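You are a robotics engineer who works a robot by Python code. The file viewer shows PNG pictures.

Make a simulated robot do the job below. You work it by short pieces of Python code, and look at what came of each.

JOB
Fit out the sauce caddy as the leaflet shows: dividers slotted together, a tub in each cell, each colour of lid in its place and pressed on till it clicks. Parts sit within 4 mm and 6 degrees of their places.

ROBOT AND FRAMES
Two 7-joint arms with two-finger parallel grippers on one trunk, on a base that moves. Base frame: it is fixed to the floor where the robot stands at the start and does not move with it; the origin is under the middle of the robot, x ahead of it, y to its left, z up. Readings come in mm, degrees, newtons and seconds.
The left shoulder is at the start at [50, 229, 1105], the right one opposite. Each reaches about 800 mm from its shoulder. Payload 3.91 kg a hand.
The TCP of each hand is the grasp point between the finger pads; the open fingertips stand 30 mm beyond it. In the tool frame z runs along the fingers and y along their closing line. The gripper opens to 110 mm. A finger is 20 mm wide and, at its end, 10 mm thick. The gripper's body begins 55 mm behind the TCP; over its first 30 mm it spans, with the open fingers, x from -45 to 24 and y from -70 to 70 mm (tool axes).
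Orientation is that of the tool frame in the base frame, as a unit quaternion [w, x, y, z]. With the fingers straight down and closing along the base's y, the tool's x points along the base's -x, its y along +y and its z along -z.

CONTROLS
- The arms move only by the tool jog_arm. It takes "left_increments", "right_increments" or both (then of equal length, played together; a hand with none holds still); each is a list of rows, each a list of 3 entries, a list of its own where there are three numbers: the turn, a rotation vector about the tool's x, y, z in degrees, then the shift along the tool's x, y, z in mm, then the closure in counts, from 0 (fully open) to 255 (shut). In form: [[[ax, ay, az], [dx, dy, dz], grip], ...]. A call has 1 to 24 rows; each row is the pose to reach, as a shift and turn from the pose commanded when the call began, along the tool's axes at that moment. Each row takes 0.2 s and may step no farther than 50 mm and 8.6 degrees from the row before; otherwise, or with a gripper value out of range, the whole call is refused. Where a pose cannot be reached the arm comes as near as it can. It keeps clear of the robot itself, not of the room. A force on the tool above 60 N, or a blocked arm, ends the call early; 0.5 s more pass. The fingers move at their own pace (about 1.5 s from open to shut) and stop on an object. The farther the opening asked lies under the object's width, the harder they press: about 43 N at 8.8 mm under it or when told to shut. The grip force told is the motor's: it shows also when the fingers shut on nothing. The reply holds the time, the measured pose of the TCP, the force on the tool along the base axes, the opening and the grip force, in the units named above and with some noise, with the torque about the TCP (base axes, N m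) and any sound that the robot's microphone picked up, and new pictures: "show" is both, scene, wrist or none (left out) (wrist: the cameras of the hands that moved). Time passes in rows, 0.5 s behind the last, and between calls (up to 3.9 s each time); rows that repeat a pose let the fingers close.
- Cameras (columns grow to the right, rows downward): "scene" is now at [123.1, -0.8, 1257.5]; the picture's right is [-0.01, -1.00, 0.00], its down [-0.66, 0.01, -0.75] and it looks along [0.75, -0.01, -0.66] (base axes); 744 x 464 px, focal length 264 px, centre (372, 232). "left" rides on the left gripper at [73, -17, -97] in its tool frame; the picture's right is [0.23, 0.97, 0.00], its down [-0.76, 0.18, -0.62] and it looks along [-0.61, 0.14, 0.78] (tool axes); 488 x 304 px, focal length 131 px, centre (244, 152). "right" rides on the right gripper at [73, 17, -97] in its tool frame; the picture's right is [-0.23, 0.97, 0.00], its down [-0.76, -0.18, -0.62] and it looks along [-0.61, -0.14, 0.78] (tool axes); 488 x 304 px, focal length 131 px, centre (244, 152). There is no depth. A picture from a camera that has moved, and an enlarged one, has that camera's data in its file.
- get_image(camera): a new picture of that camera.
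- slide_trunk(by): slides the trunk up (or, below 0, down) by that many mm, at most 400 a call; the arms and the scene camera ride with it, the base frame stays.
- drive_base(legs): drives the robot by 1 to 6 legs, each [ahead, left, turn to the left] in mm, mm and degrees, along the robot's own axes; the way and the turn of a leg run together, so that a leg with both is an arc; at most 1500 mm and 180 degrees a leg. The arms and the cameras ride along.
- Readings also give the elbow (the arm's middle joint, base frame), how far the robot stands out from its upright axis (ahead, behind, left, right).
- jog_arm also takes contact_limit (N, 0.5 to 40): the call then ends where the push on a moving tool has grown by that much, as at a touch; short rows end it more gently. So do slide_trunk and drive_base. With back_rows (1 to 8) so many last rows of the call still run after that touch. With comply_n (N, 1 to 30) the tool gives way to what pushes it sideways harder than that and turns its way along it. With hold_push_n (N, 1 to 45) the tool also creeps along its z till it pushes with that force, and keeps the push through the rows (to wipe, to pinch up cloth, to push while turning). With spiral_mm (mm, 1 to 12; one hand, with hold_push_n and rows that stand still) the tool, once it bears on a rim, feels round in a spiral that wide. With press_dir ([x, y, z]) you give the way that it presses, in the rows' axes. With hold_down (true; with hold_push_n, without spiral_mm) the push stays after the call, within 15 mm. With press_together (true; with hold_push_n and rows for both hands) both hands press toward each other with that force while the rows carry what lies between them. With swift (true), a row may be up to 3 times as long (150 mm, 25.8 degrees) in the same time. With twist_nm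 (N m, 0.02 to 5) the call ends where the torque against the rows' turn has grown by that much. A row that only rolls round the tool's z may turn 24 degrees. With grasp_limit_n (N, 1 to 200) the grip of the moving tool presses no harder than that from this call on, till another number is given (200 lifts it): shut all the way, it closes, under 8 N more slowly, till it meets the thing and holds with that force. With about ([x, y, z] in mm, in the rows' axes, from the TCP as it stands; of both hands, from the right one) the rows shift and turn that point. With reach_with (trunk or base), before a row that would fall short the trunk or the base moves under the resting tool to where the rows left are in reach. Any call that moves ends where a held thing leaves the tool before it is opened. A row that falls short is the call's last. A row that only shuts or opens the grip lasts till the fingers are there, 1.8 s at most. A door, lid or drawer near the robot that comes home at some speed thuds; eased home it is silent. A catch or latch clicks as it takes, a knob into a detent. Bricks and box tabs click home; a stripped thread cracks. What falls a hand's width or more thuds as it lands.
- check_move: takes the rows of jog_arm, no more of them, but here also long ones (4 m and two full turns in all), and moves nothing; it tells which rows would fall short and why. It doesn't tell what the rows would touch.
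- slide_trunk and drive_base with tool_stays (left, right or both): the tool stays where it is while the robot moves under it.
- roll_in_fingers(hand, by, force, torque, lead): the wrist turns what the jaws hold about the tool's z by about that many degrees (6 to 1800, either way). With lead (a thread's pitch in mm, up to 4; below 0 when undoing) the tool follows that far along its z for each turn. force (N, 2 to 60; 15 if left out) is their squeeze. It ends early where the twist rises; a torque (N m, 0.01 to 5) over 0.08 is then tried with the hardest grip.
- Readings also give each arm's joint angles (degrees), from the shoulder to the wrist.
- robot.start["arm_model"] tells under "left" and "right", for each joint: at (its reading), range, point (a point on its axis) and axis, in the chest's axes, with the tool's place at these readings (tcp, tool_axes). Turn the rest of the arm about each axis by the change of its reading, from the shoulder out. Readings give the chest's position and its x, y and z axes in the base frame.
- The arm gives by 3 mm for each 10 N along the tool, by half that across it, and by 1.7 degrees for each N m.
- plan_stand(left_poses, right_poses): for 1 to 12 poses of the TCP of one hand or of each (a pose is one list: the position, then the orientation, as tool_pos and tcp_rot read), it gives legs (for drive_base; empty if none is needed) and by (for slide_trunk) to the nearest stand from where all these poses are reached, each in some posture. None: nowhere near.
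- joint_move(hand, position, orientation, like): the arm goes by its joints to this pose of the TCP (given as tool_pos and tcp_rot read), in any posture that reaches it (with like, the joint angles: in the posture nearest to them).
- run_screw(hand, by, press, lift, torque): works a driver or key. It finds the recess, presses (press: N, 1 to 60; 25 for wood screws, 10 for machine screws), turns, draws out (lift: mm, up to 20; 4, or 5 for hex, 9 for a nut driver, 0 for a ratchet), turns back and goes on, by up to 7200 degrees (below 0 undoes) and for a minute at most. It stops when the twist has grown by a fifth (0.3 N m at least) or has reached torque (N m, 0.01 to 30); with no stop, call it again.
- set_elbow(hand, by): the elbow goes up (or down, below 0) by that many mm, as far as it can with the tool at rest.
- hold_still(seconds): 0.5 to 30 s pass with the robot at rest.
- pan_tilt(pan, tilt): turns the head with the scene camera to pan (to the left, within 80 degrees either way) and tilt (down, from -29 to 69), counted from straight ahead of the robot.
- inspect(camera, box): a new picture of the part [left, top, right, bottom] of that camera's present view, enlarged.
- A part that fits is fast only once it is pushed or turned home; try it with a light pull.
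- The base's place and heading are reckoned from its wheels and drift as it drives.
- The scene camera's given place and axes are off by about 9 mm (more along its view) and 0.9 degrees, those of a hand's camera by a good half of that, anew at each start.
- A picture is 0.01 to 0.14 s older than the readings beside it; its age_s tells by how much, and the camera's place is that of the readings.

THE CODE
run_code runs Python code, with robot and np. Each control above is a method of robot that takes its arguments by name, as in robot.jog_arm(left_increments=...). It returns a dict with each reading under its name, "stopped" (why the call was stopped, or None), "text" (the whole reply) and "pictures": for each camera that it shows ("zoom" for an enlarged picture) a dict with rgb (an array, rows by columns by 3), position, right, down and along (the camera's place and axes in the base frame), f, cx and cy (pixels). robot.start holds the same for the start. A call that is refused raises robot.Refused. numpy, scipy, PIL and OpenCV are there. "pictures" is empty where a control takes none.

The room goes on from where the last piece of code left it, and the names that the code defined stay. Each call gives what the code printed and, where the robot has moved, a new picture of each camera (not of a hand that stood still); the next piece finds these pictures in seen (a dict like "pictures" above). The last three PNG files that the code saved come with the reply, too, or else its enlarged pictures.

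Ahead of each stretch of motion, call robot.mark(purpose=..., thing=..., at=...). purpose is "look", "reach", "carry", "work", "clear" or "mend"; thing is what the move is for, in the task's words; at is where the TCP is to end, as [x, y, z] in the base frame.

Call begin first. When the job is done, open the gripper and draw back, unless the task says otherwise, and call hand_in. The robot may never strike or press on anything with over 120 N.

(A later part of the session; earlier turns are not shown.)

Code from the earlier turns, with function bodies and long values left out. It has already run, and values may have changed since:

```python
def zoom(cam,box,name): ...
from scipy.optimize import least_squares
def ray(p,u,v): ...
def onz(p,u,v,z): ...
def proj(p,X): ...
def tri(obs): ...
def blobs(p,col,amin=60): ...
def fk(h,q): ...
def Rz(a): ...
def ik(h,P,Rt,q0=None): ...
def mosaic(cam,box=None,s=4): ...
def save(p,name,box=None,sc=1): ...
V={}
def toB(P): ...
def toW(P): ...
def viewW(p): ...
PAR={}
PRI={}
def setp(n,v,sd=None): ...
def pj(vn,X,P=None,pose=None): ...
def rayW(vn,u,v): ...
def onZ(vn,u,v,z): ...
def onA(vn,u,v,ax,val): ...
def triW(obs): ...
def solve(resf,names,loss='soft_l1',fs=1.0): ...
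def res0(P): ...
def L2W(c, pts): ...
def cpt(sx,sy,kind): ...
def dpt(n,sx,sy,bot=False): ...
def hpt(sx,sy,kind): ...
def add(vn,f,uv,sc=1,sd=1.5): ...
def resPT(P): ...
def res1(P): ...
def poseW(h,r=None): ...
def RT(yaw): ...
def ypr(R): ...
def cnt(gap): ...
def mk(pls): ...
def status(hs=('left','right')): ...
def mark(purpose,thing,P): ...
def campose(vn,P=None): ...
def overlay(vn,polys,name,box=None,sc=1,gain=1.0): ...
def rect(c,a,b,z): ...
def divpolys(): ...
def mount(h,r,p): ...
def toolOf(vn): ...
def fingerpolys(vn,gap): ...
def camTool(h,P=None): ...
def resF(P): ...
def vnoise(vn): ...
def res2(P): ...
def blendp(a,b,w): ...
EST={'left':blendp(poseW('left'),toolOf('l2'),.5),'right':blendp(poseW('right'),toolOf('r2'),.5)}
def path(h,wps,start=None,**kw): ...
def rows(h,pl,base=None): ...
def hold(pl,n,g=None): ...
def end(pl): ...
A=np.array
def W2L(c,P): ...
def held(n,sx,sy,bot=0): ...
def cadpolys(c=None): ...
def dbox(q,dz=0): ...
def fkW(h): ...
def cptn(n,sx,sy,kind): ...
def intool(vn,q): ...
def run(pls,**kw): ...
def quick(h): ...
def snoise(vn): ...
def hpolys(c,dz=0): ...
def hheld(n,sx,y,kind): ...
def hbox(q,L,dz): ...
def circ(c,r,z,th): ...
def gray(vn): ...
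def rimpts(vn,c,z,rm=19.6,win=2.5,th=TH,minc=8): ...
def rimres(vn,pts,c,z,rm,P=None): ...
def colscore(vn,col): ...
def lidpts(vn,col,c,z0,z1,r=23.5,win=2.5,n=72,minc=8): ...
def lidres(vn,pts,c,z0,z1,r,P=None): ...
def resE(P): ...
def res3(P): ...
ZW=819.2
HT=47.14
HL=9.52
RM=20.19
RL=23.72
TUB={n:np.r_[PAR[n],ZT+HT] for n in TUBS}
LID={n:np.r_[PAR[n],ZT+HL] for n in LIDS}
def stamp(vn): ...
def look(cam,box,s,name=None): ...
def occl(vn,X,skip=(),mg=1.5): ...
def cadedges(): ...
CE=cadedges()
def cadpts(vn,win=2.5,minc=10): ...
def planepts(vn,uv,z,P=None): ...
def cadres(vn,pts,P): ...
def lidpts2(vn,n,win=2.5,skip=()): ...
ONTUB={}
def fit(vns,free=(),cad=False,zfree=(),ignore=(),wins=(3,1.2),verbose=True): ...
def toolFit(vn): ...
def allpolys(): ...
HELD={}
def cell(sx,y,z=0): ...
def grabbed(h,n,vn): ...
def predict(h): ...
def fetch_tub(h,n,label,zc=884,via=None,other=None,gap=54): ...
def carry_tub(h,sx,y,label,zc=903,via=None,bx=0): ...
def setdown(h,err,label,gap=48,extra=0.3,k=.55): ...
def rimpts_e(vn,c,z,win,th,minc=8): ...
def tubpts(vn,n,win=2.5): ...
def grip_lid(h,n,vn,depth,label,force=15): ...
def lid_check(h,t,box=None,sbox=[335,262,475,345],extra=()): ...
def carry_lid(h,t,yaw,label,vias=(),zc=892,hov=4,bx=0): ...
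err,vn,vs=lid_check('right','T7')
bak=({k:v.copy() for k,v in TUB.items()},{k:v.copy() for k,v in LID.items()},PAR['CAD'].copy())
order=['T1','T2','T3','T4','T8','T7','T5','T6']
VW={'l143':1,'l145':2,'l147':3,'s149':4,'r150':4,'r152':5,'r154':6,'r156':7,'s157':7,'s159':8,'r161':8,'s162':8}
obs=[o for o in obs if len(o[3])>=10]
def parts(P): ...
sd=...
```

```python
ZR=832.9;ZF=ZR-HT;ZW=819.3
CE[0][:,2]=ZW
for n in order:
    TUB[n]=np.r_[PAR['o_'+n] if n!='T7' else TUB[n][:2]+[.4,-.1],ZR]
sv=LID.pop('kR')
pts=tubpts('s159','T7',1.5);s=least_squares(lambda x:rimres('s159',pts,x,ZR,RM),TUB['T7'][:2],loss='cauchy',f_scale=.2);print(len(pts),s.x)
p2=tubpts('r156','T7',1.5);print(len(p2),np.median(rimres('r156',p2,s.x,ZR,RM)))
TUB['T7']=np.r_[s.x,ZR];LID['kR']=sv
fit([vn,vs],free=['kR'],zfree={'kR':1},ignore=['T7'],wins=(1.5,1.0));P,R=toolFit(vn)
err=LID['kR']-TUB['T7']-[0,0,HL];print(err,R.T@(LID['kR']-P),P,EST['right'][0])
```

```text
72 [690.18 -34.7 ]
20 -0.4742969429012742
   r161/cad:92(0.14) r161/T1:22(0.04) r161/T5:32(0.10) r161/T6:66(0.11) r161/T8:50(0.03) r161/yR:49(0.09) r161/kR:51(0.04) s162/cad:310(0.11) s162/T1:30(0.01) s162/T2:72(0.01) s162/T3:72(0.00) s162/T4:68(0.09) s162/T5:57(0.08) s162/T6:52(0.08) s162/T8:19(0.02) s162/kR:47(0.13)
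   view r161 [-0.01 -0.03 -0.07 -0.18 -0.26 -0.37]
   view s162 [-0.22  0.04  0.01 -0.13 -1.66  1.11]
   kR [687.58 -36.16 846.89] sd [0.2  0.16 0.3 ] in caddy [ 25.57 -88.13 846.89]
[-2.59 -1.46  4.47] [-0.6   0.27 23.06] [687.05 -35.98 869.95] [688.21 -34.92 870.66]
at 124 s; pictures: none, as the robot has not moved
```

```python
def nudge(h,d,v=3,**kw):
    p0,Rc=EST[h];return run({h:path(h,[(p0+A(d),Rc,v)],ease=.5)},**kw)
nudge('right',[2.0,1.1,-3])
err,vn,vs=lid_check('right','T7')
```

```text
right W [690.1  -34.08 867.9 ] yaw/tilt [-44.77  -0.11   0.03] gap 46.9 gf 12.1 F [ 0.39  0.68 -0.7 ] T [0.   0.03 0.04]
   {'stopped': None, 't': 124.5, "right joints allow a turn about the tool's z of": [240.0, -100.0], 'chest position': [269.6, 79.6, 1107.9]}
   target [690.21 -33.82 867.66] meas-tg [-0.11 -0.27  0.24] fk-tg [-0.06 -0.86 -0.61] fk ypr [-44.77  -0.18   0.18]
   r163/cad:93(0.11) r163/T1:22(0.03) r163/T5:38(0.11) r163/T6:64(0.10) r163/T8:51(0.02) r163/yR:45(0.14) r163/kR:50(0.03) s164/cad:311(0.11) s164/T1:30(0.02) s164/T2:72(0.01) s164/T3:72(0.00) s164/T4:70(0.09) s164/T5:58(0.08) s164/T6:53(0.06) s164/T8:19(0.03) s164/kR:46(0.14)
   view r163 [ 0.04 -0.08 -0.03 -1.   -0.71  0.04]
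   view s164 [-0.22  0.04  0.01 -0.14 -1.6   1.05]
   kR [690.16 -34.91 844.37] sd [0.18 0.15 0.27] in caddy [ 28.15 -86.87 844.37]
   ERR (z = skirt over rim) [-0.01 -0.21  1.95] in tool [-0.61  0.26 23.11] tool [689.63 -34.7  867.48] [-44.8   -0.21   0.09]
at 125 s; pictures: scene, a.png, b.png
```

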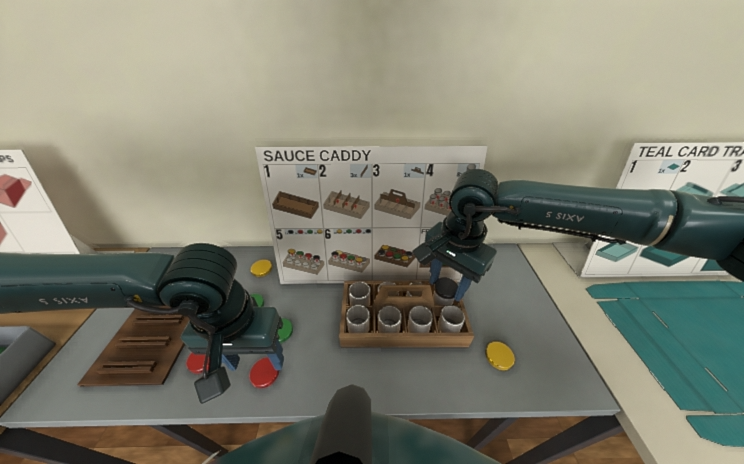

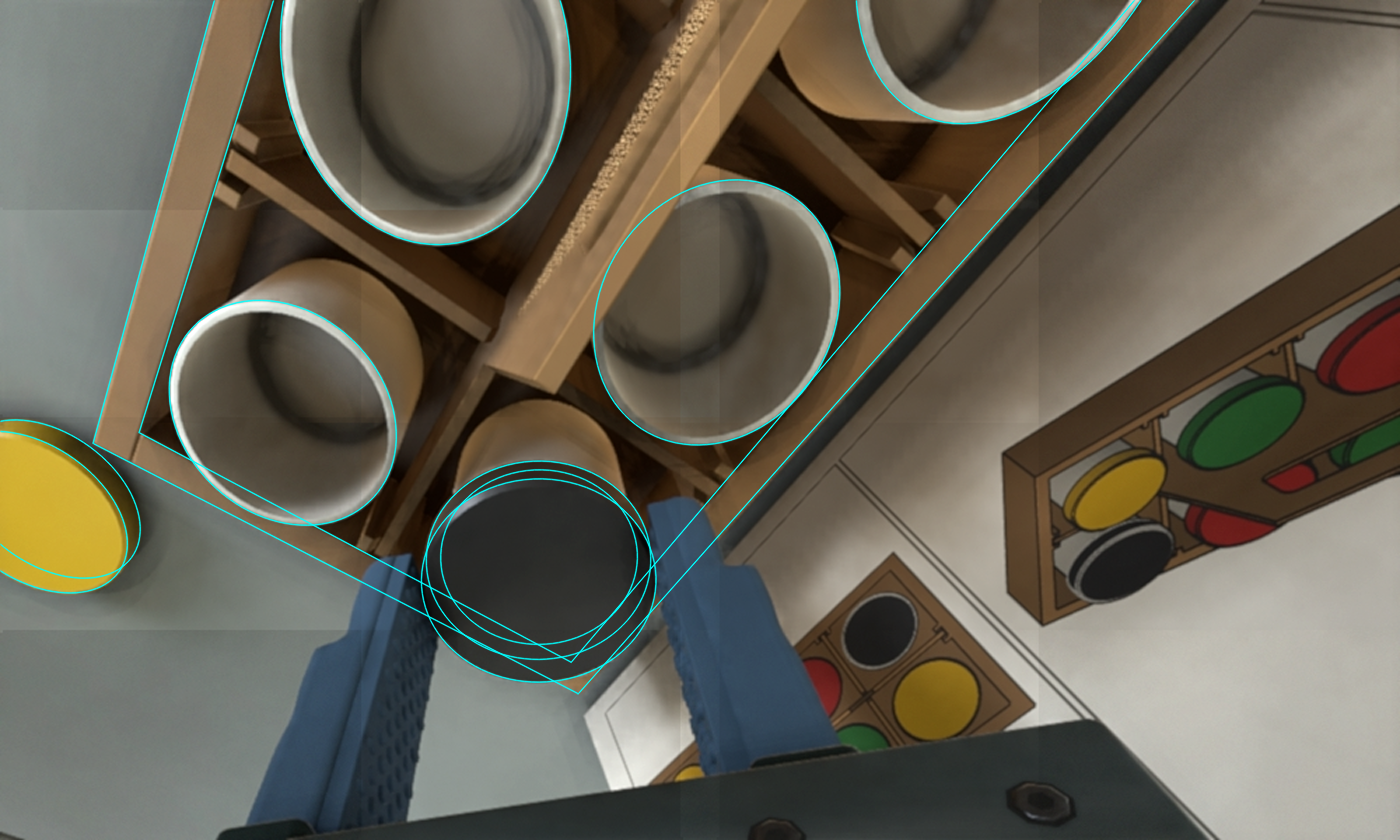

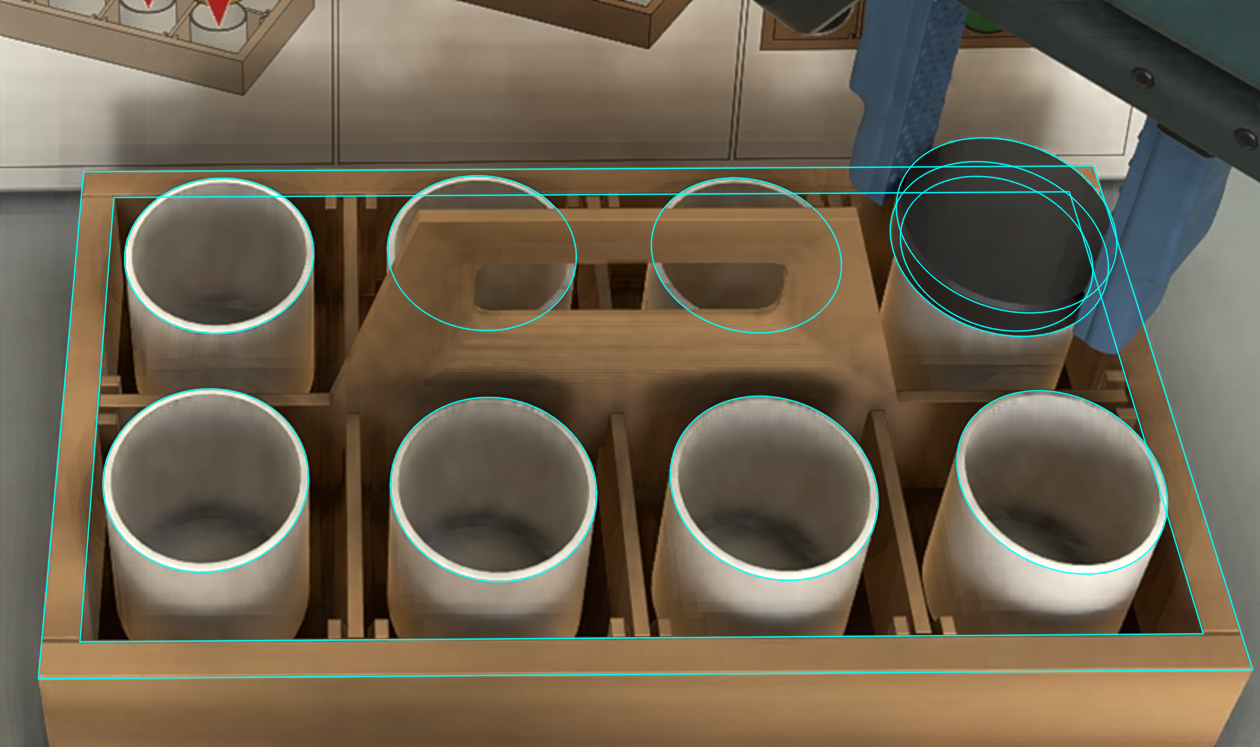

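```python
nudge('right',[0,.1,-11],v=1.8,contact_limit=3)
err,vn,vs=lid_check('right','T7')
```

```text
right W [689.34 -33.81 858.7 ] yaw/tilt [-44.67  -0.11   0.03] gap 46.9 gf 12.6 F [ 0.02 -0.1   0.9 ] T [-0.01 -0.01  0.02]
   {'stopped': "stopped in row 7 (right hand): the force on the tool changed by as much as was asked; the commanded pose now lies on the row's line, as far along as the tool got", 't': 126.5, "right joints allow a turn about the tool's z of": [240.0, -100.0], 'chest position': [269.8, 81.1, 1107.2], 'heard': 'snap', 'stopped in row 7 (right hand)': "the force on the tool changed by as much as was asked; the commanded pose now lies on the row's line, as far along as the tool got"}
   target [690.17 -33.81 856.75] meas-tg [-0.83 -0.    1.95] fk-tg [0.24 0.98 2.66] fk ypr [-44.69  -0.14   0.15]
   r165/cad:92(0.12) r165/T1:21(0.10) r165/T5:38(0.19) r165/T6:64(0.09) r165/T8:48(0.03) r165/yR:40(0.13) r165/kR:46(0.05) s166/cad:308(0.11) s166/T1:30(0.02) s166/T2:72(0.01) s166/T3:72(0.00) s166/T4:72(0.09) s166/T5:57(0.09) s166/T6:56(0.05) s166/T8:19(0.06) s166/kR:46(0.16)
   view r165 [ 0.02 -0.06 -0.03 -1.52 -0.31  0.13]
   view s166 [-0.22  0.03  0.01 -0.12 -1.63  1.05]
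   kR [690.52 -34.57 835.55] sd [0.18 0.15 0.28] in caddy [ 28.5  -86.52 835.55]
   ERR (z = skirt over rim) [ 0.34  0.13 -6.87] in tool [-0.58  0.13 23.16] tool [690.12 -34.26 858.71] [-44.81  -0.25   0.02]
at 127 s; pictures: scene, right, a.png, b.png
```

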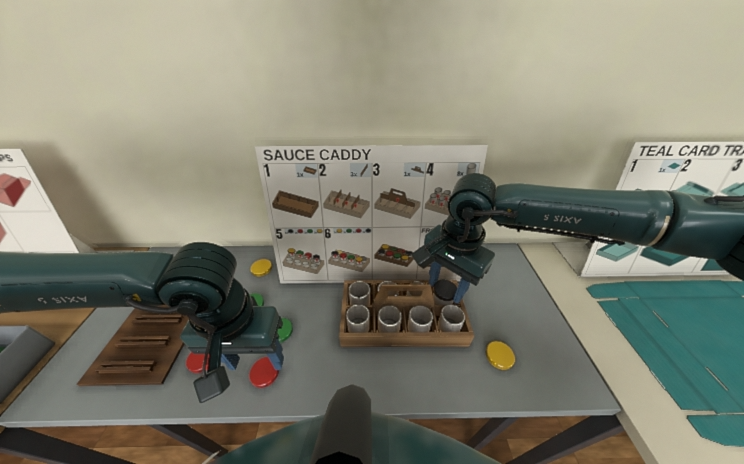

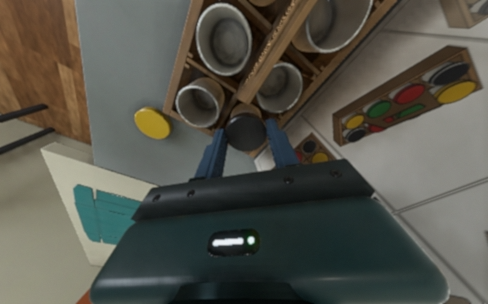

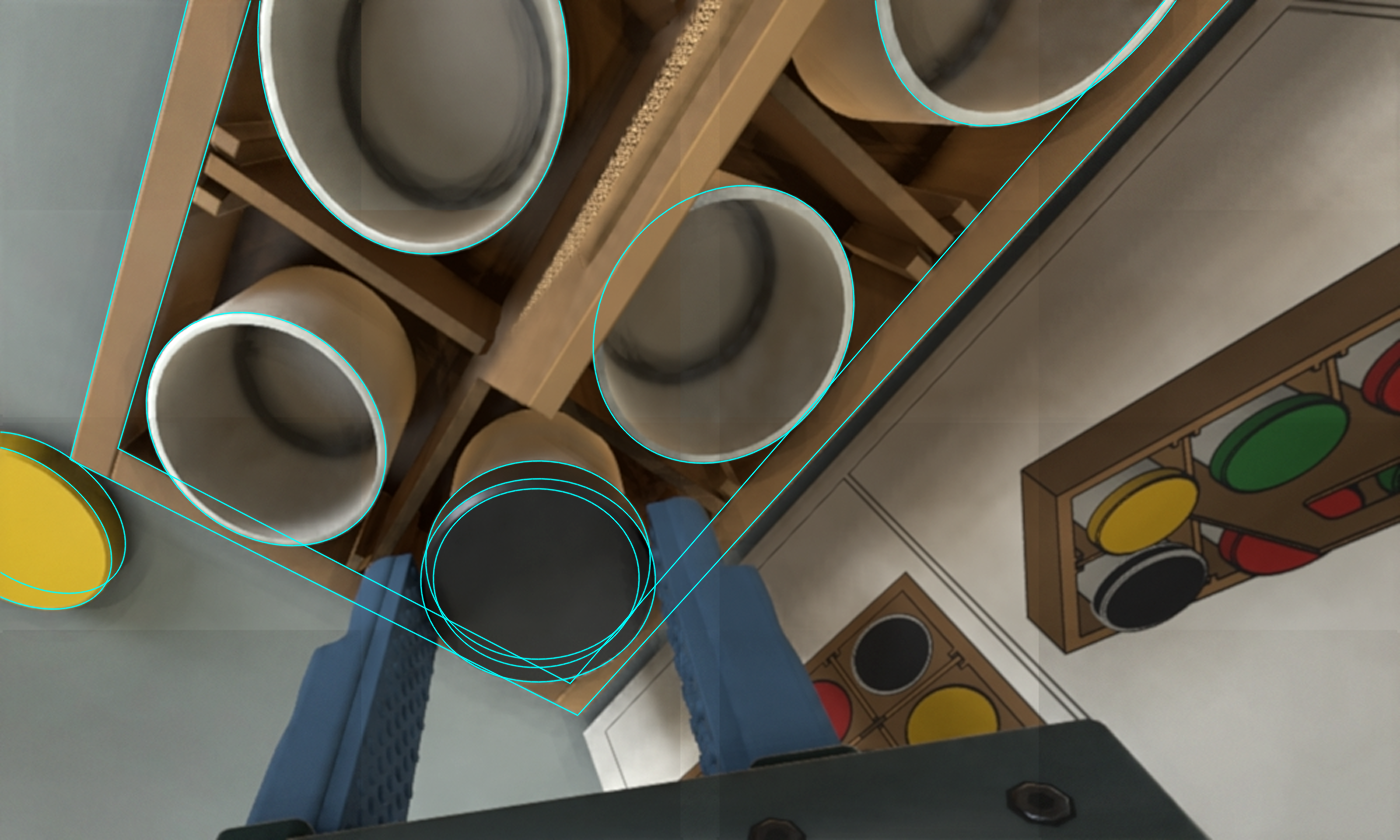

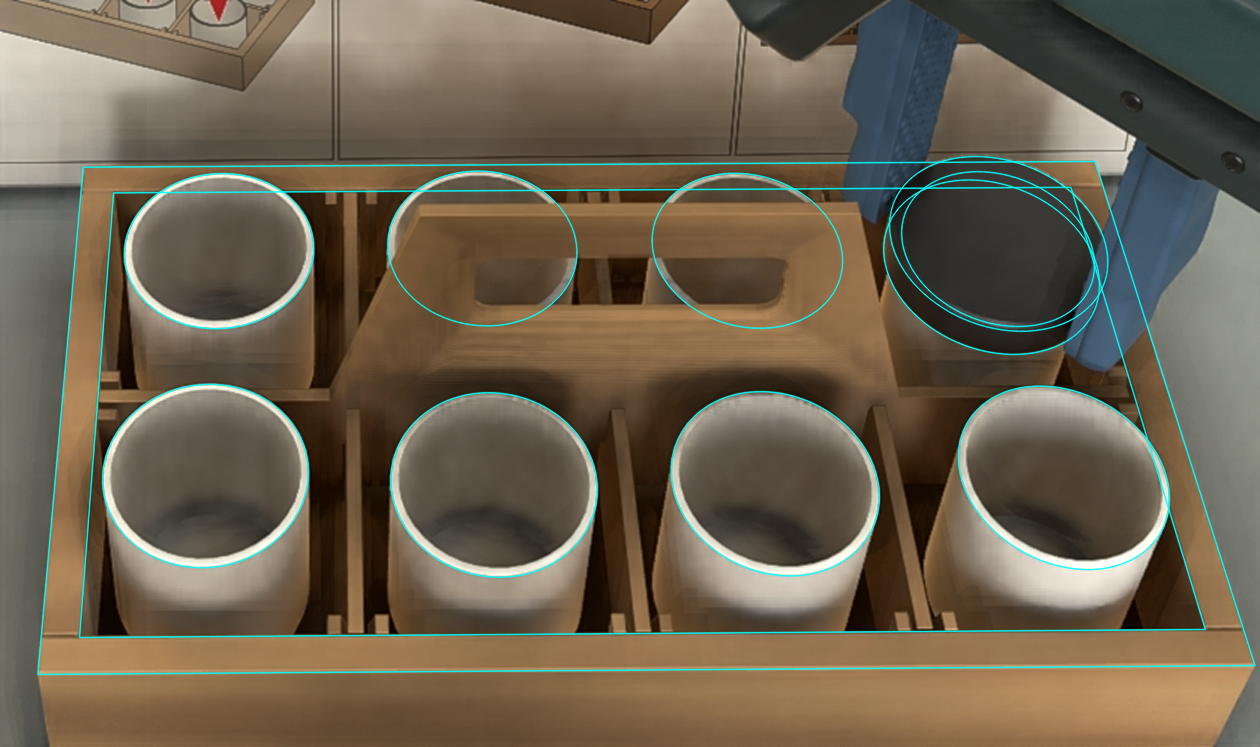

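```python
mark('work','black lid',EST['right'][0]-[0,0,1])
p0,Rc=EST['right']
pl=hold(path('right',[(p0+[0,0,-3],Rc,1.5)],ease=.5),2)
run({'right':pl},wm=0)
err,vn,vs=lid_check('right','T7')
```

```text
right W [688.82 -33.7  858.4 ] yaw/tilt [-44.77   0.     0.  ] gap 46.9 gf 12.6 F [-1.61 -0.08  6.9 ] T [-0.03  0.04  0.01]
   {'stopped': None, 't': 127.6, "right joints allow a turn about the tool's z of": [240.0, -100.0], 'chest position': [269.4, 81.3, 1107.3]}
   target [689.34 -33.81 855.7 ] meas-tg [-0.53  0.11  2.7 ] fk-tg [0.41 1.1  3.37] fk ypr [-44.76  -0.05   0.07]
   r167/cad:94(0.10) r167/T1:21(0.10) r167/T5:40(0.10) r167/T6:64(0.10) r167/T8:47(0.01) r167/yR:40(0.09) r167/kR:46(0.06) s168/cad:309(0.12) s168/T1:30(0.02) s168/T2:72(0.01) s168/T3:72(0.00) s168/T4:72(0.09) s168/T5:58(0.09) s168/T6:56(0.05) s168/T8:19(0.06) s168/kR:46(0.14)
   view r167 [-0.01 -0.02 -0.11 -0.96 -0.32  0.17]
   view s168 [-0.22  0.03  0.   -0.13 -1.62  1.07]
   kR [689.99 -34.44 835.39] sd [0.19 0.15 0.28] in caddy [ 27.97 -86.4  835.39]
   ERR (z = skirt over rim) [-0.19  0.26 -7.03] in tool [-0.57  0.18 23.15] tool [689.5  -34.18 858.54] [-44.86  -0.11   0.05]
at 128 s; pictures: scene, a.png, b.png
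```

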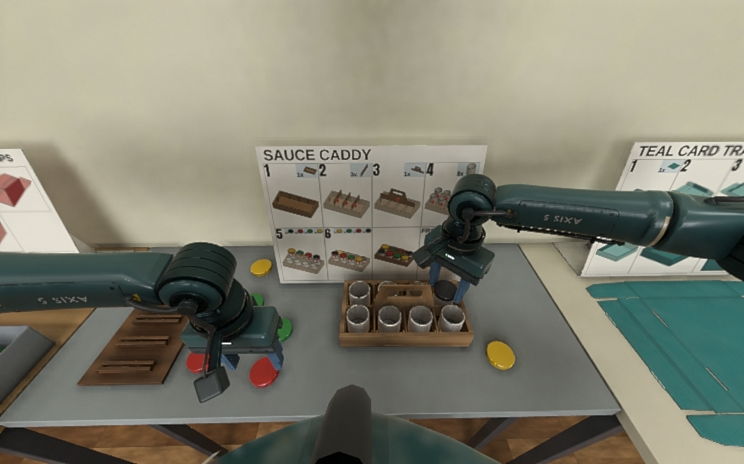

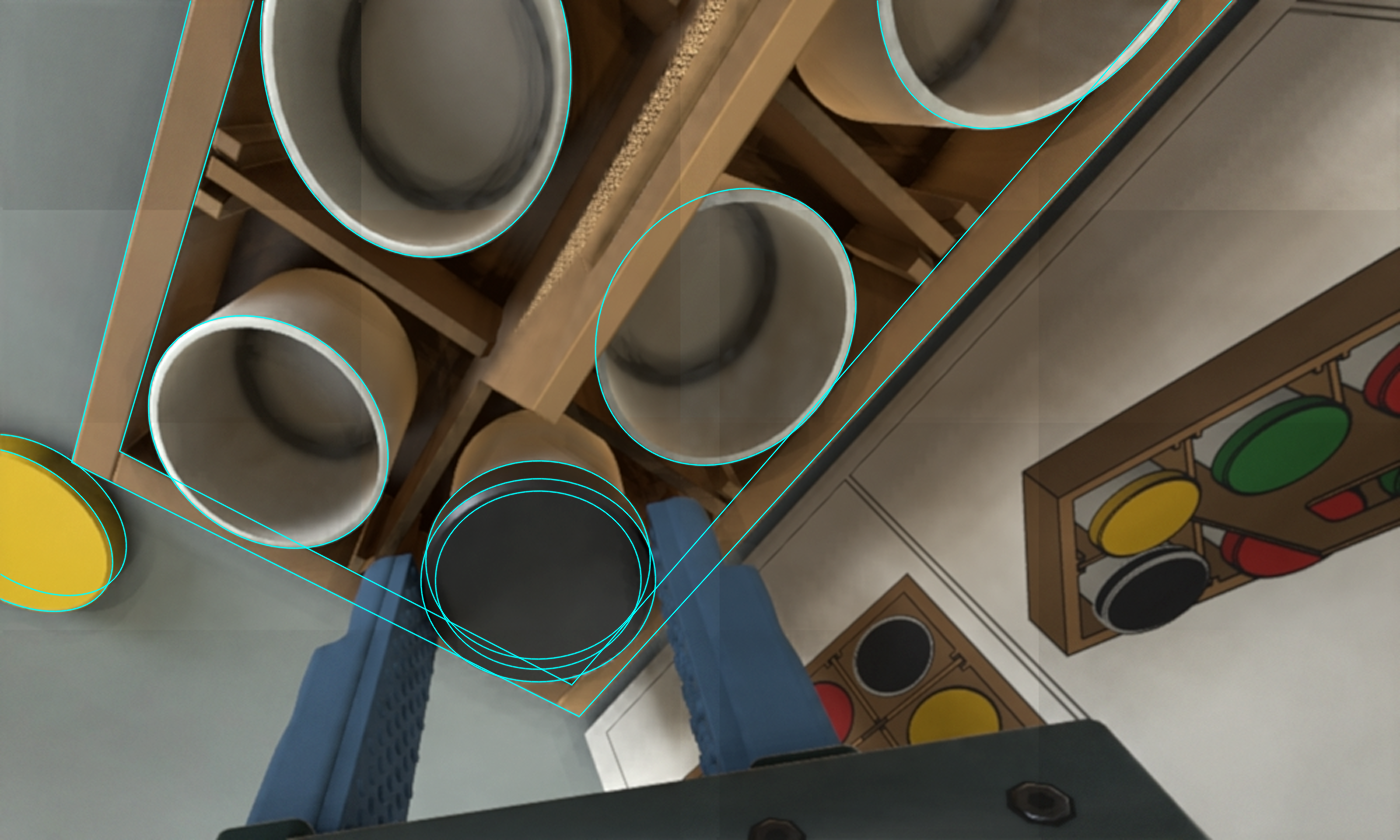

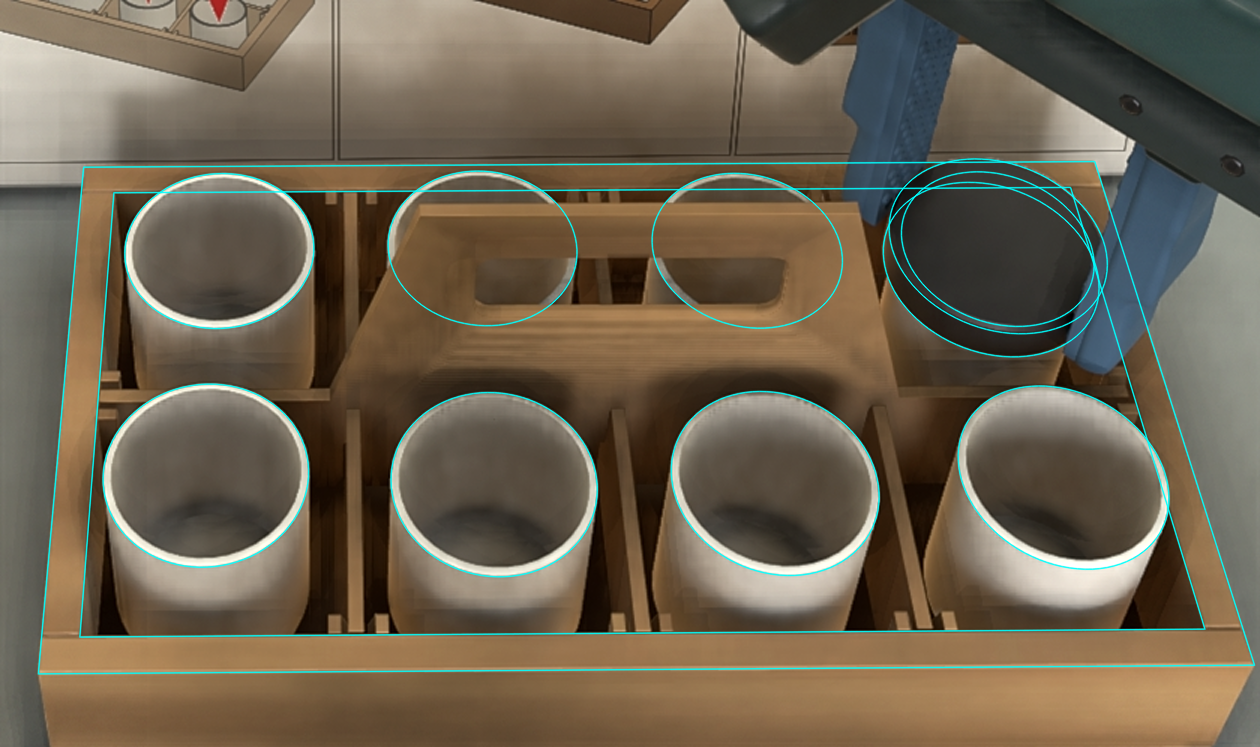

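```python
vA,sA=vn,vs
p0,Rc=EST['right']
mark('work','black lid (light pull to check)',p0+[0,0,7])
run({'right':path('right',[(p0+[0,0,7],Rc,3)],ease=.5)},wm=.2)
err,vn,vs=lid_check('right','T7')
a=np.concatenate([V[vA]['rgb'][250:520,260:520],V[vn]['rgb'][250:520,260:520]],1);save(a,'c.png',sc=3)
```

```text
right W [689.48 -34.6  862.  ] yaw/tilt [-44.77  -0.11   0.03] gap 46.9 gf 12.0 F [ 0.69  0.12 -0.3 ] T [ 0.01  0.02 -0.02]
   {'stopped': None, 't': 128.5, "right joints allow a turn about the tool's z of": [240.0, -100.0], 'chest position': [269.8, 81.1, 1107.2]}
   target [689.34 -33.81 862.7 ] meas-tg [ 0.14 -0.79 -0.7 ] fk-tg [0.4  1.29 0.42] fk ypr [-44.74  -0.12   0.17]
   r169/cad:92(0.15) r169/T1:22(0.01) r169/T5:39(0.10) r169/T6:64(0.09) r169/T8:48(0.01) r169/yR:42(0.08) r169/kR:47(0.03) s170/cad:309(0.11) s170/T1:30(0.02) s170/T2:72(0.01) s170/T3:72(0.01) s170/T4:72(0.09) s170/T5:57(0.09) s170/T6:57(0.05) s170/T8:19(0.06) s170/kR:46(0.16)
   view r169 [-0.05 -0.03 -0.12 -0.25 -0.06  0.78]
   view s170 [-0.21  0.04  0.01 -0.13 -1.6   1.04]
   kR [689.85 -34.54 839.46] sd [0.18 0.16 0.28] in caddy [ 27.83 -86.49 839.46]
   ERR (z = skirt over rim) [-0.33  0.17 -2.96] in tool [-0.62  0.18 23.21] tool [689.32 -34.27 862.67] [-44.81  -0.08   0.11]
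at 129 s; pictures: scene, right, a.png, b.png, c.png
```

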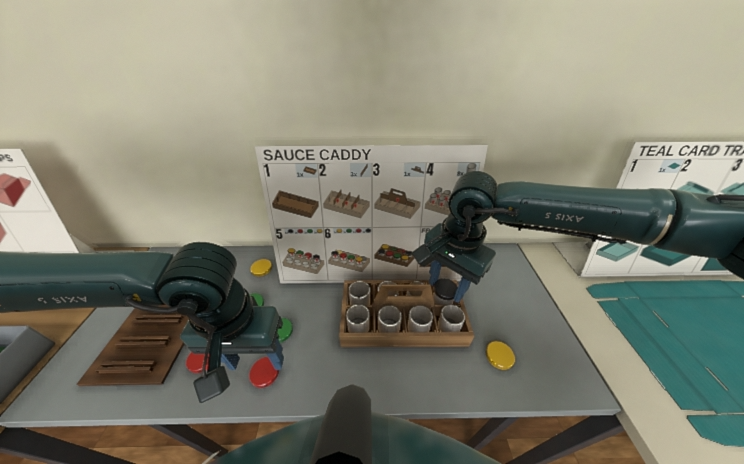

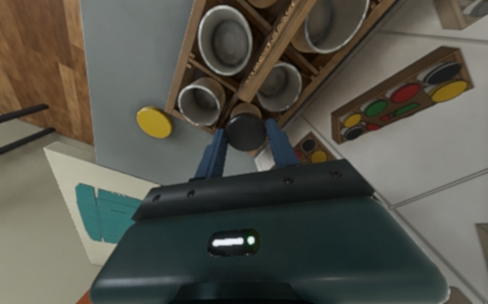

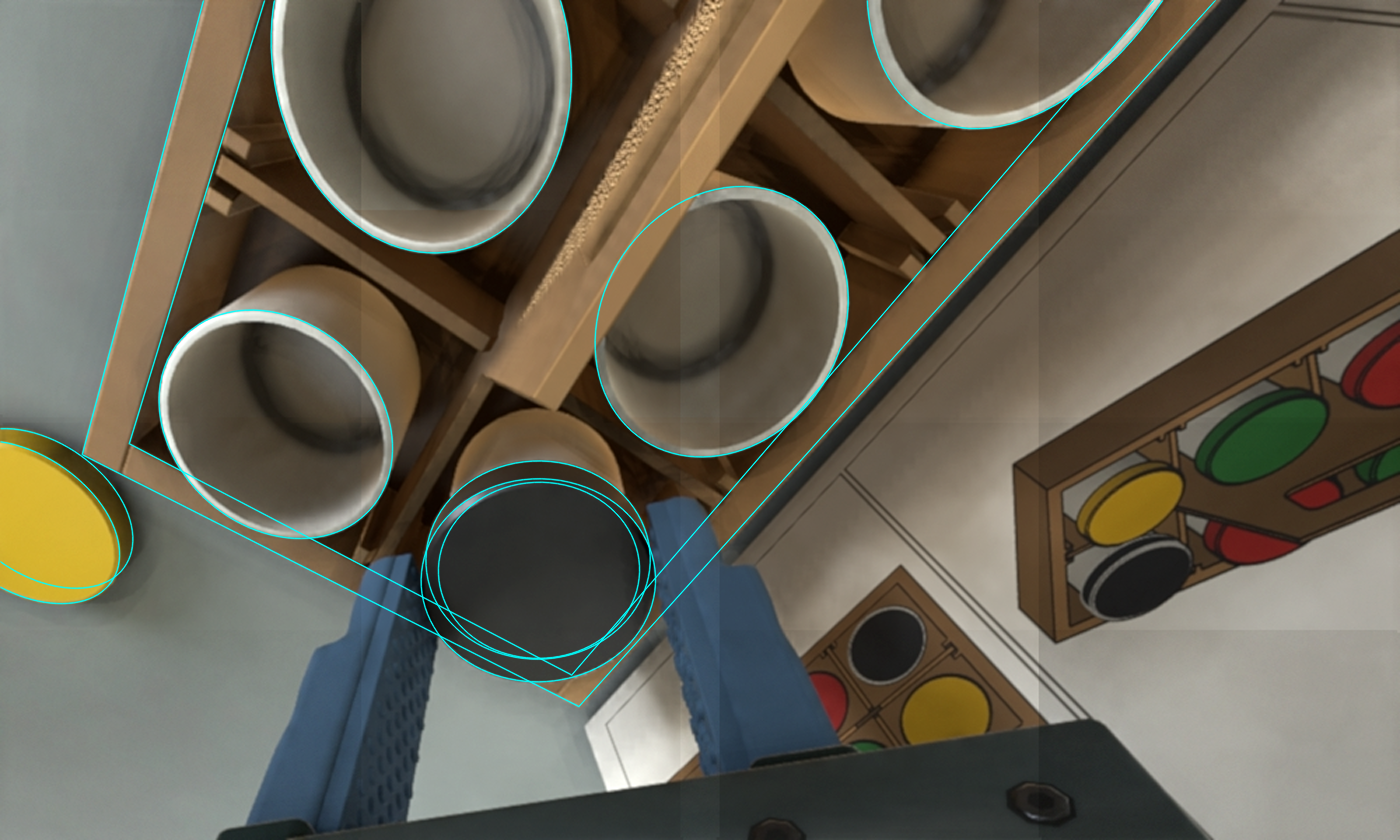

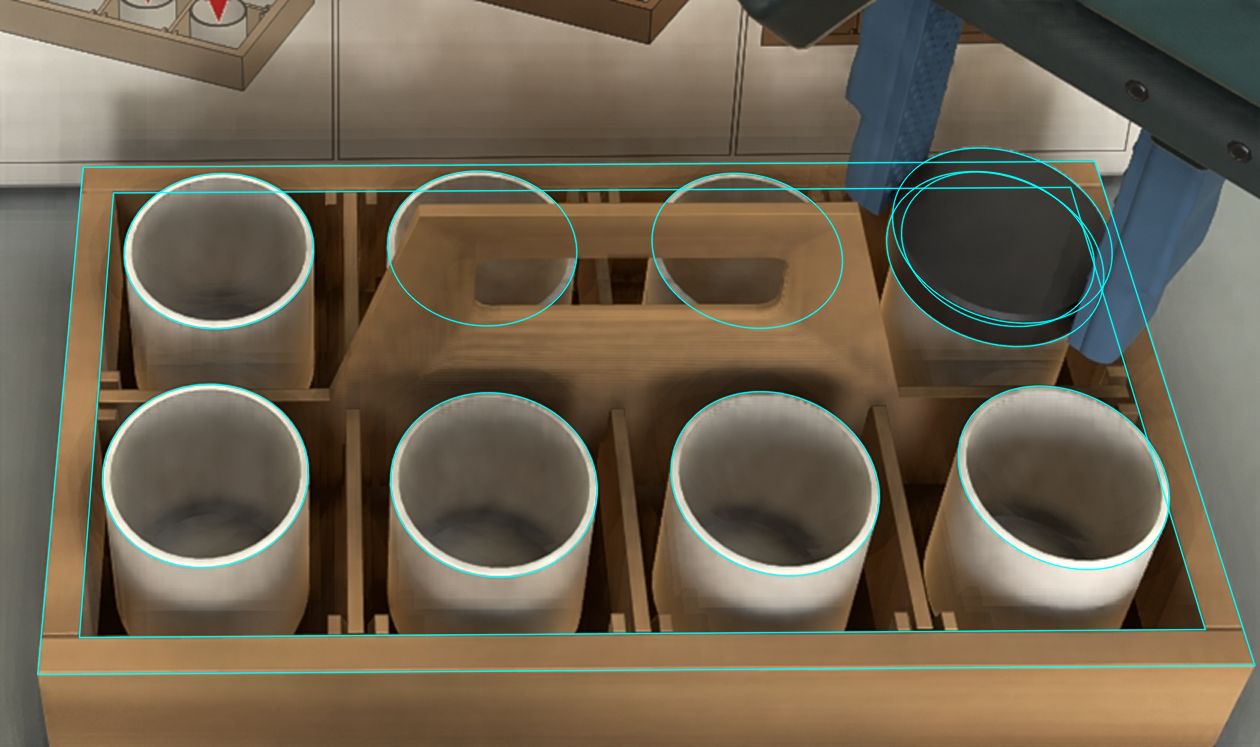

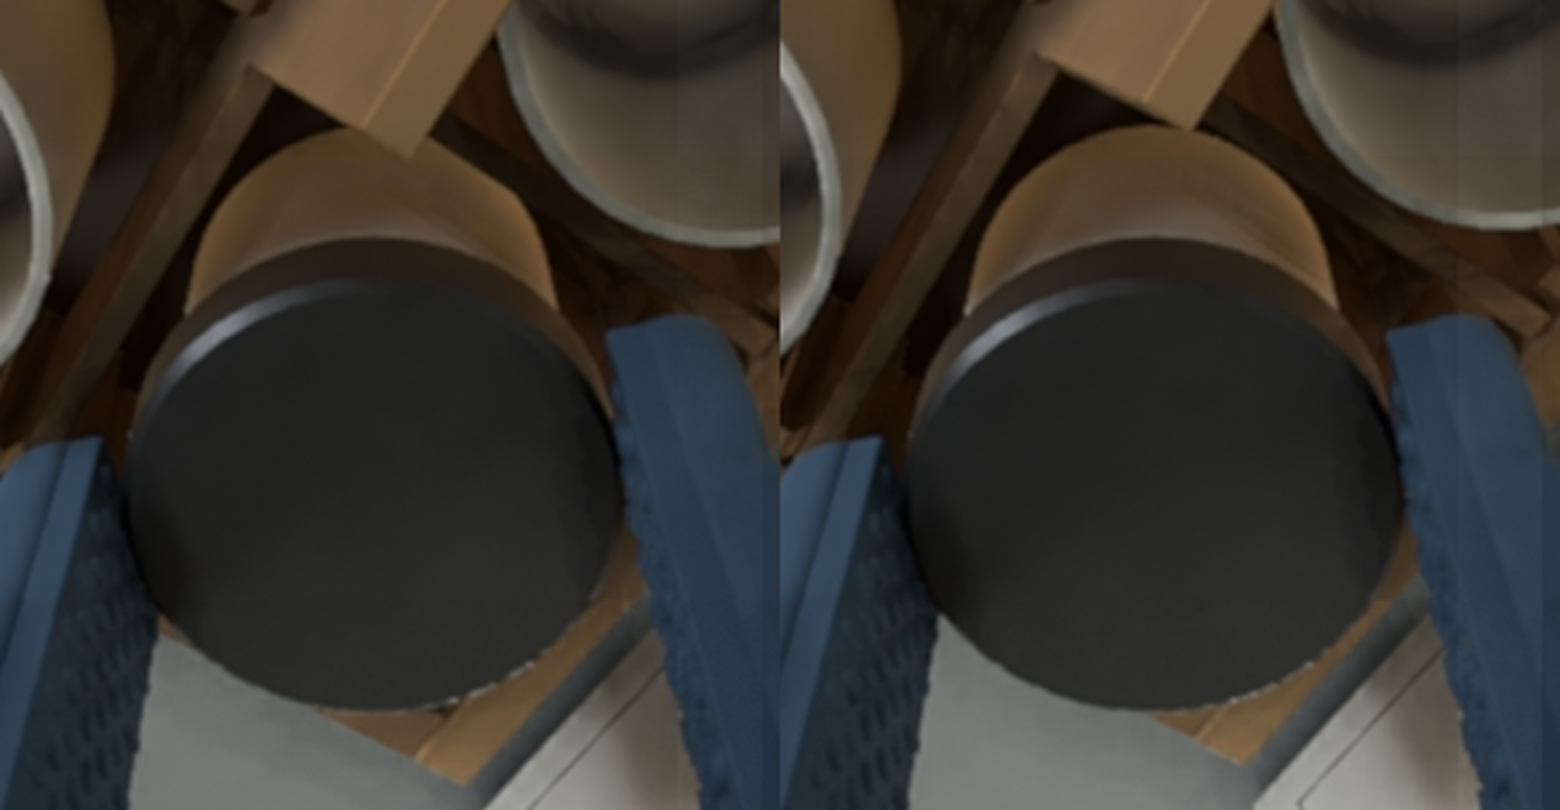

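```python
h='right';p0,Rc=EST[h]
tg=p0+[0.5,0.3,-4.8]
mark('carry','black lid on its tub',tg)
pl=hold(hold(path(h,[(tg,Rc,3)],ease=.5),1),1,cnt(54))
run({h:pl})
n,o=HELD.pop(h);P,R=blendp(poseW(h),fkW(h),.3);LID[n]=P+R@o;ZL=835.4;LID[n][2]=ZL;ONTUB[n]='T7'
p0,Rc=EST[h]
plR=path(h,[(p0+[0,0,28],Rc,22),(A([655,-110,886]),RT(-25),36),(A([578,-150,862]),RT(0),30)],blend=[10,30],grip=cnt(58),gat=.2)
tgL=np.r_[LID['rB'][:2],824]
plL=path('left',[(tgL,RT(0),8)],grip=cnt(57))
mark('reach','red lid (right hand draws back toward the yellow lid)',tgL-[0,0,9])
run({'right':plR,'left':plL})
vn=look('left',[160,60,350,180],4);vs=look('scene',[335,262,475,345],6);vr=look('right',[280,60,488,170],4)
fit([vn,vs,vr],free=['kR'],zfree={'kR':.3},cad=True);P,R=toolFit(vn);print('tool',P,'lid in tool',R.T@(LID['rB']-P))
overlay(vn,allpolys(),'a.png',None,1.3,1.2);overlay(vs,allpolys(),'b.png',None,1.3,1.1);overlay(vr,allpolys(),'c.png',None,1.3,1.1)
```

```text
right W [690.36 -33.83 859.2 ] yaw/tilt [-44.67  -0.11   0.03] gap 53.7 gf 0.0 F [-0.61 -0.01  0.6 ] T [-0.03 -0.01  0.01]
   {'stopped': None, 't': 129.8, "right joints allow a turn about the tool's z of": [240.0, -100.0], 'chest position': [269.8, 81.1, 1107.2]}
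   target [689.87 -33.67 857.76] meas-tg [ 0.49 -0.17  1.44] fk-tg [1.13 0.13 1.96] fk ypr [-44.8   -0.15   0.19]
right W [ 576.98 -146.94  860.3 ] yaw/tilt [-0.44  0.25 -0.21] gap 57.7 gf 0.1 F [ 1.44 -0.66  0.8 ] T [-0.02  0.01 -0.04]
left W [557.09 302.74 823.7 ] yaw/tilt [-0.33  0.    0.  ] gap 56.5 gf 0.1 F [ 0.12 -0.08 -0.5 ] T [0.01 0.01 0.01]
   {'stopped': None, 't': 132.2, "left joints allow a turn about the tool's z of": [70.0, -280.0], "right joints allow a turn about the tool's z of": [290.0, -50.0], 'chest position': [269.8, 81.1, 1107.2]}
   target [ 578. -150.  862.] meas-tg [-1.02  3.06 -1.7 ] fk-tg [-0.97  2.29 -1.04] fk ypr [-0.43  0.24 -0.17]
   target [556.61 300.67 824.  ] meas-tg [ 0.48  2.07 -0.3 ] fk-tg [0.55 2.98 0.18] fk ypr [-0.27  0.01 -0.06]
   l171/rA:60(0.09) l171/rB:72(0.05) l171/gB:25(0.06) s172/cad:337(0.11) s172/T1:30(0.00) s172/T2:72(0.00) s172/T3:72(0.09) s172/T4:72(0.09) s172/T5:67(0.10) s172/T6:72(0.01) s172/T8:19(0.09) s172/kR:60(0.07) r173/cad:116(0.36) r173/T2:8(0.37) r173/T4:64(0.16) r173/T5:64(0.20) r173/T6:23(0.21) r173/yR:12(0.11)
   view l171 [ 0.03  0.03 -0.04 -0.01 -0.49 -0.98]
   view s172 [-0.23  0.02 -0.01  0.02 -1.59  1.03]
   view r173 [-0.03  0.    0.11 -0.18  0.17  0.17]
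   kR [691.06 -34.89 835.35] sd [0.24 0.17 0.29] in caddy [ 28.9  -86.92 835.35]
   CAD [662.38  52.1   -0.15] [0.06 0.07 0.04]
tool [556.65 301.84 824.99] lid in tool [ 0.06 -1.12 35.54]
at 132 s; pictures: scene, right, left, a.png, b.png, c.png
```

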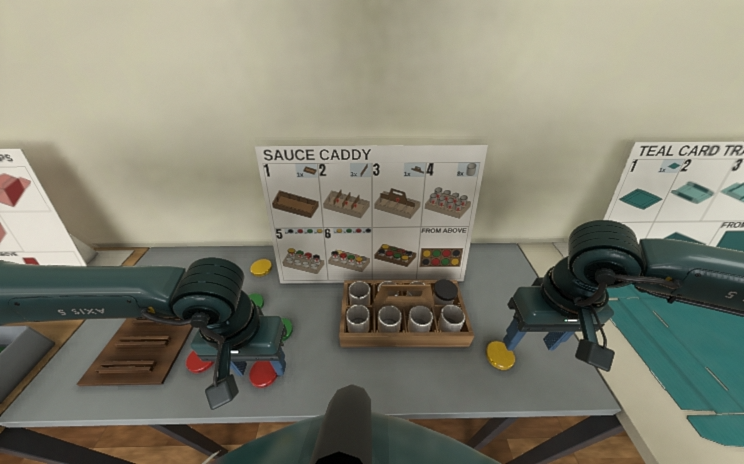

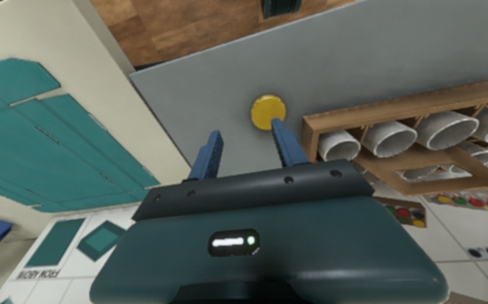

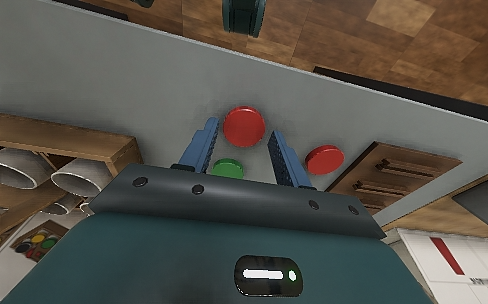

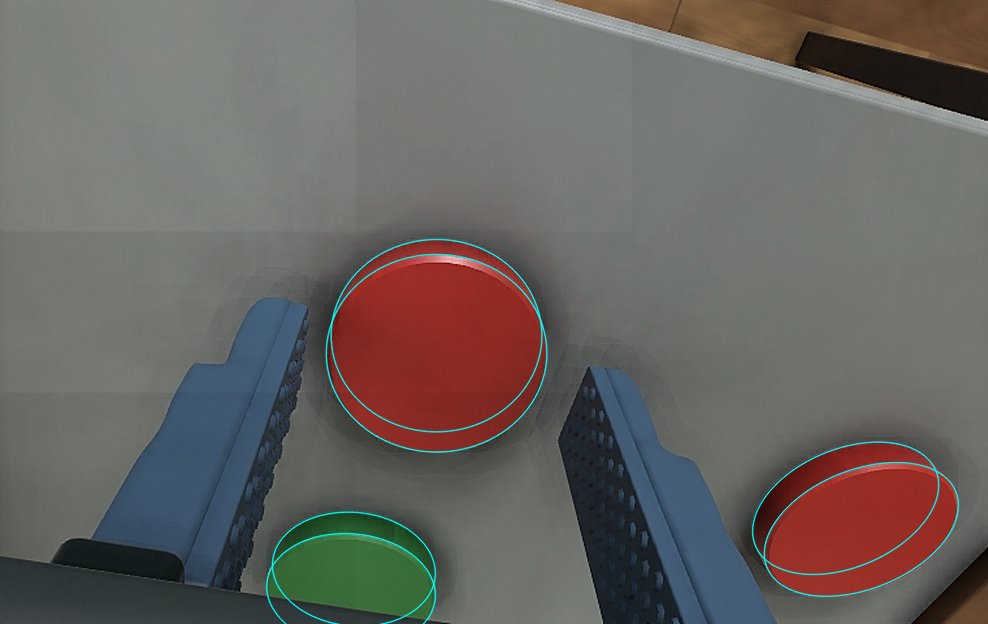

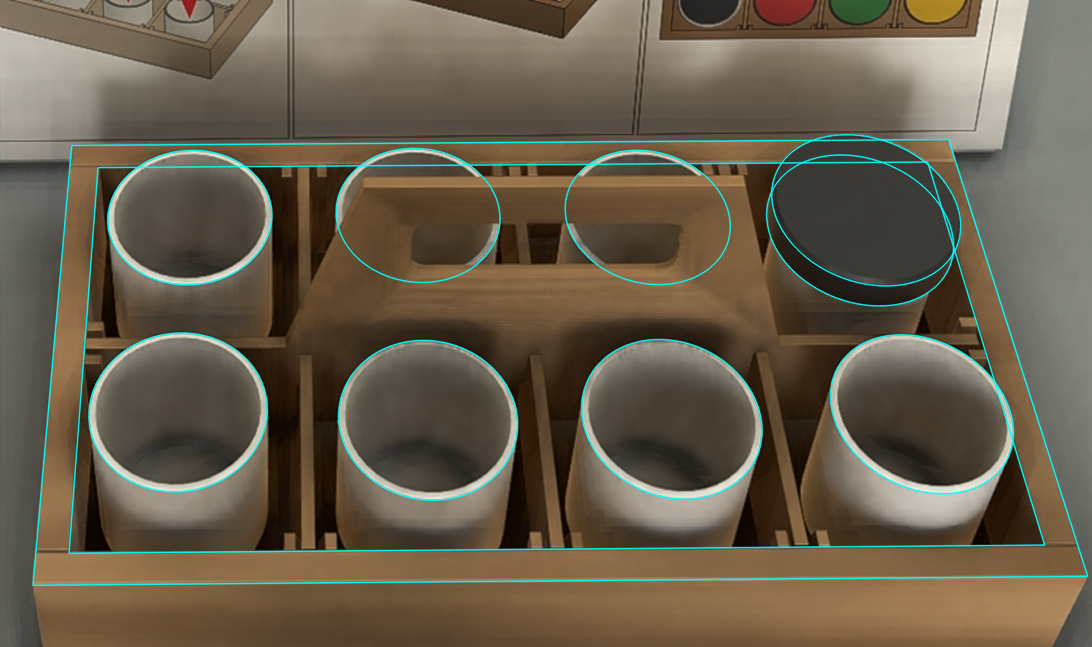

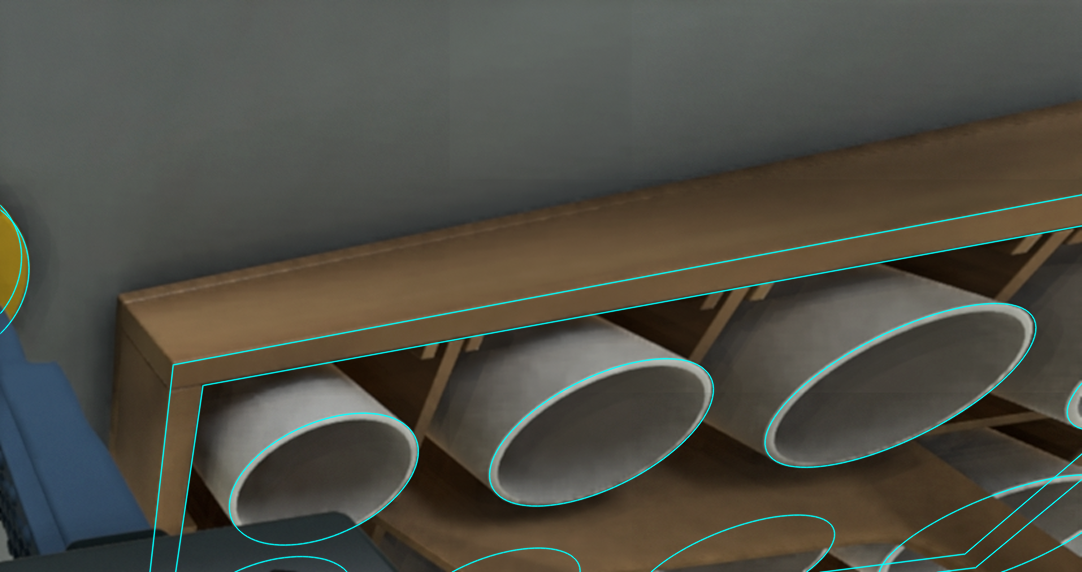

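```python
def grip_lid(h,n,vn,depth,label,force=15,tol=.7):
    for it in range(3):
        P,R=toolFit(vn);d=LID[n]+[0,0,30-depth]-P
        if it and abs(d[2])<tol and np.abs(d[:2]).max()<2.5: break
        p0,Rc=EST[h];tg=p0+d*[.6,.6,1.0 if it else .97]
        if it==0: mark('reach',label,tg)
        run({h:path(h,[(tg,Rc,7)],ease=.8)})
        vn=look(h,[160,60,350,180] if h=='left' else [183,60,400,180],4);fit([vn],verbose=False);P,R=toolFit(vn);print('   lid in tool',R.T@(LID[n]-P))
    p0,Rc=EST[h];run({h:[(p0,Rc,cnt(38))]},grasp_limit_n=force)
    v2=look(h,[160,60,350,180] if h=='left' else [183,60,400,180],4);fit([v2],free=[n],wins=(3.5,1.2));grabbed(h,n,v2)
    overlay(v2,allpolys(),'a.png',None,1.5,1.3);return v2
v2=grip_lid('left','rB',vn,4.2,'red lid')
```

```text
left W [557.51 302.1  815.  ] yaw/tilt [-0.33  0.    0.  ] gap 56.5 gf 0.1 F [-0.66  0.29 -0.5 ] T [ 0.   -0.01  0.02]
   {'stopped': None, 't': 133.1, "left joints allow a turn about the tool's z of": [80.0, -290.0], 'chest position': [269.8, 81.1, 1107.2]}
   target [556.76 300.69 814.45] meas-tg [0.76 1.41 0.55] fk-tg [1.19 2.64 0.32] fk ypr [-0.29  0.12 -0.02]
   lid in tool [ 0.53 -0.83 25.98]
left W [557.43 301.98 815.  ] yaw/tilt [-0.33  0.    0.  ] gap 46.2 gf 12.9 F [-0.01  0.61 -0.4 ] T [ 0.03 -0.   -0.01]
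   {'stopped': None, 't': 134.4, "left joints allow a turn about the tool's z of": [80.0, -290.0], 'chest position': [269.8, 81.1, 1107.2]}
   target [557.02 301.19 814.64] meas-tg [0.41 0.8  0.36] fk-tg [0.61 2.1  0.13] fk ypr [-0.27  0.02 -0.03]
   l175/rA:55(0.08) l175/rB:62(0.04) l175/gB:19(0.14)
   view l175 [-0.06 -0.04 -0.06 -0.54  1.29 -0.53]
   rB [556.66 301.66 789.45] sd [0.15 0.2  0.01] in caddy [-106.38  249.28  789.45]
   held rB in tool [ 0.6  -0.08 25.78]
at 134 s; pictures: scene, left, a.png
```

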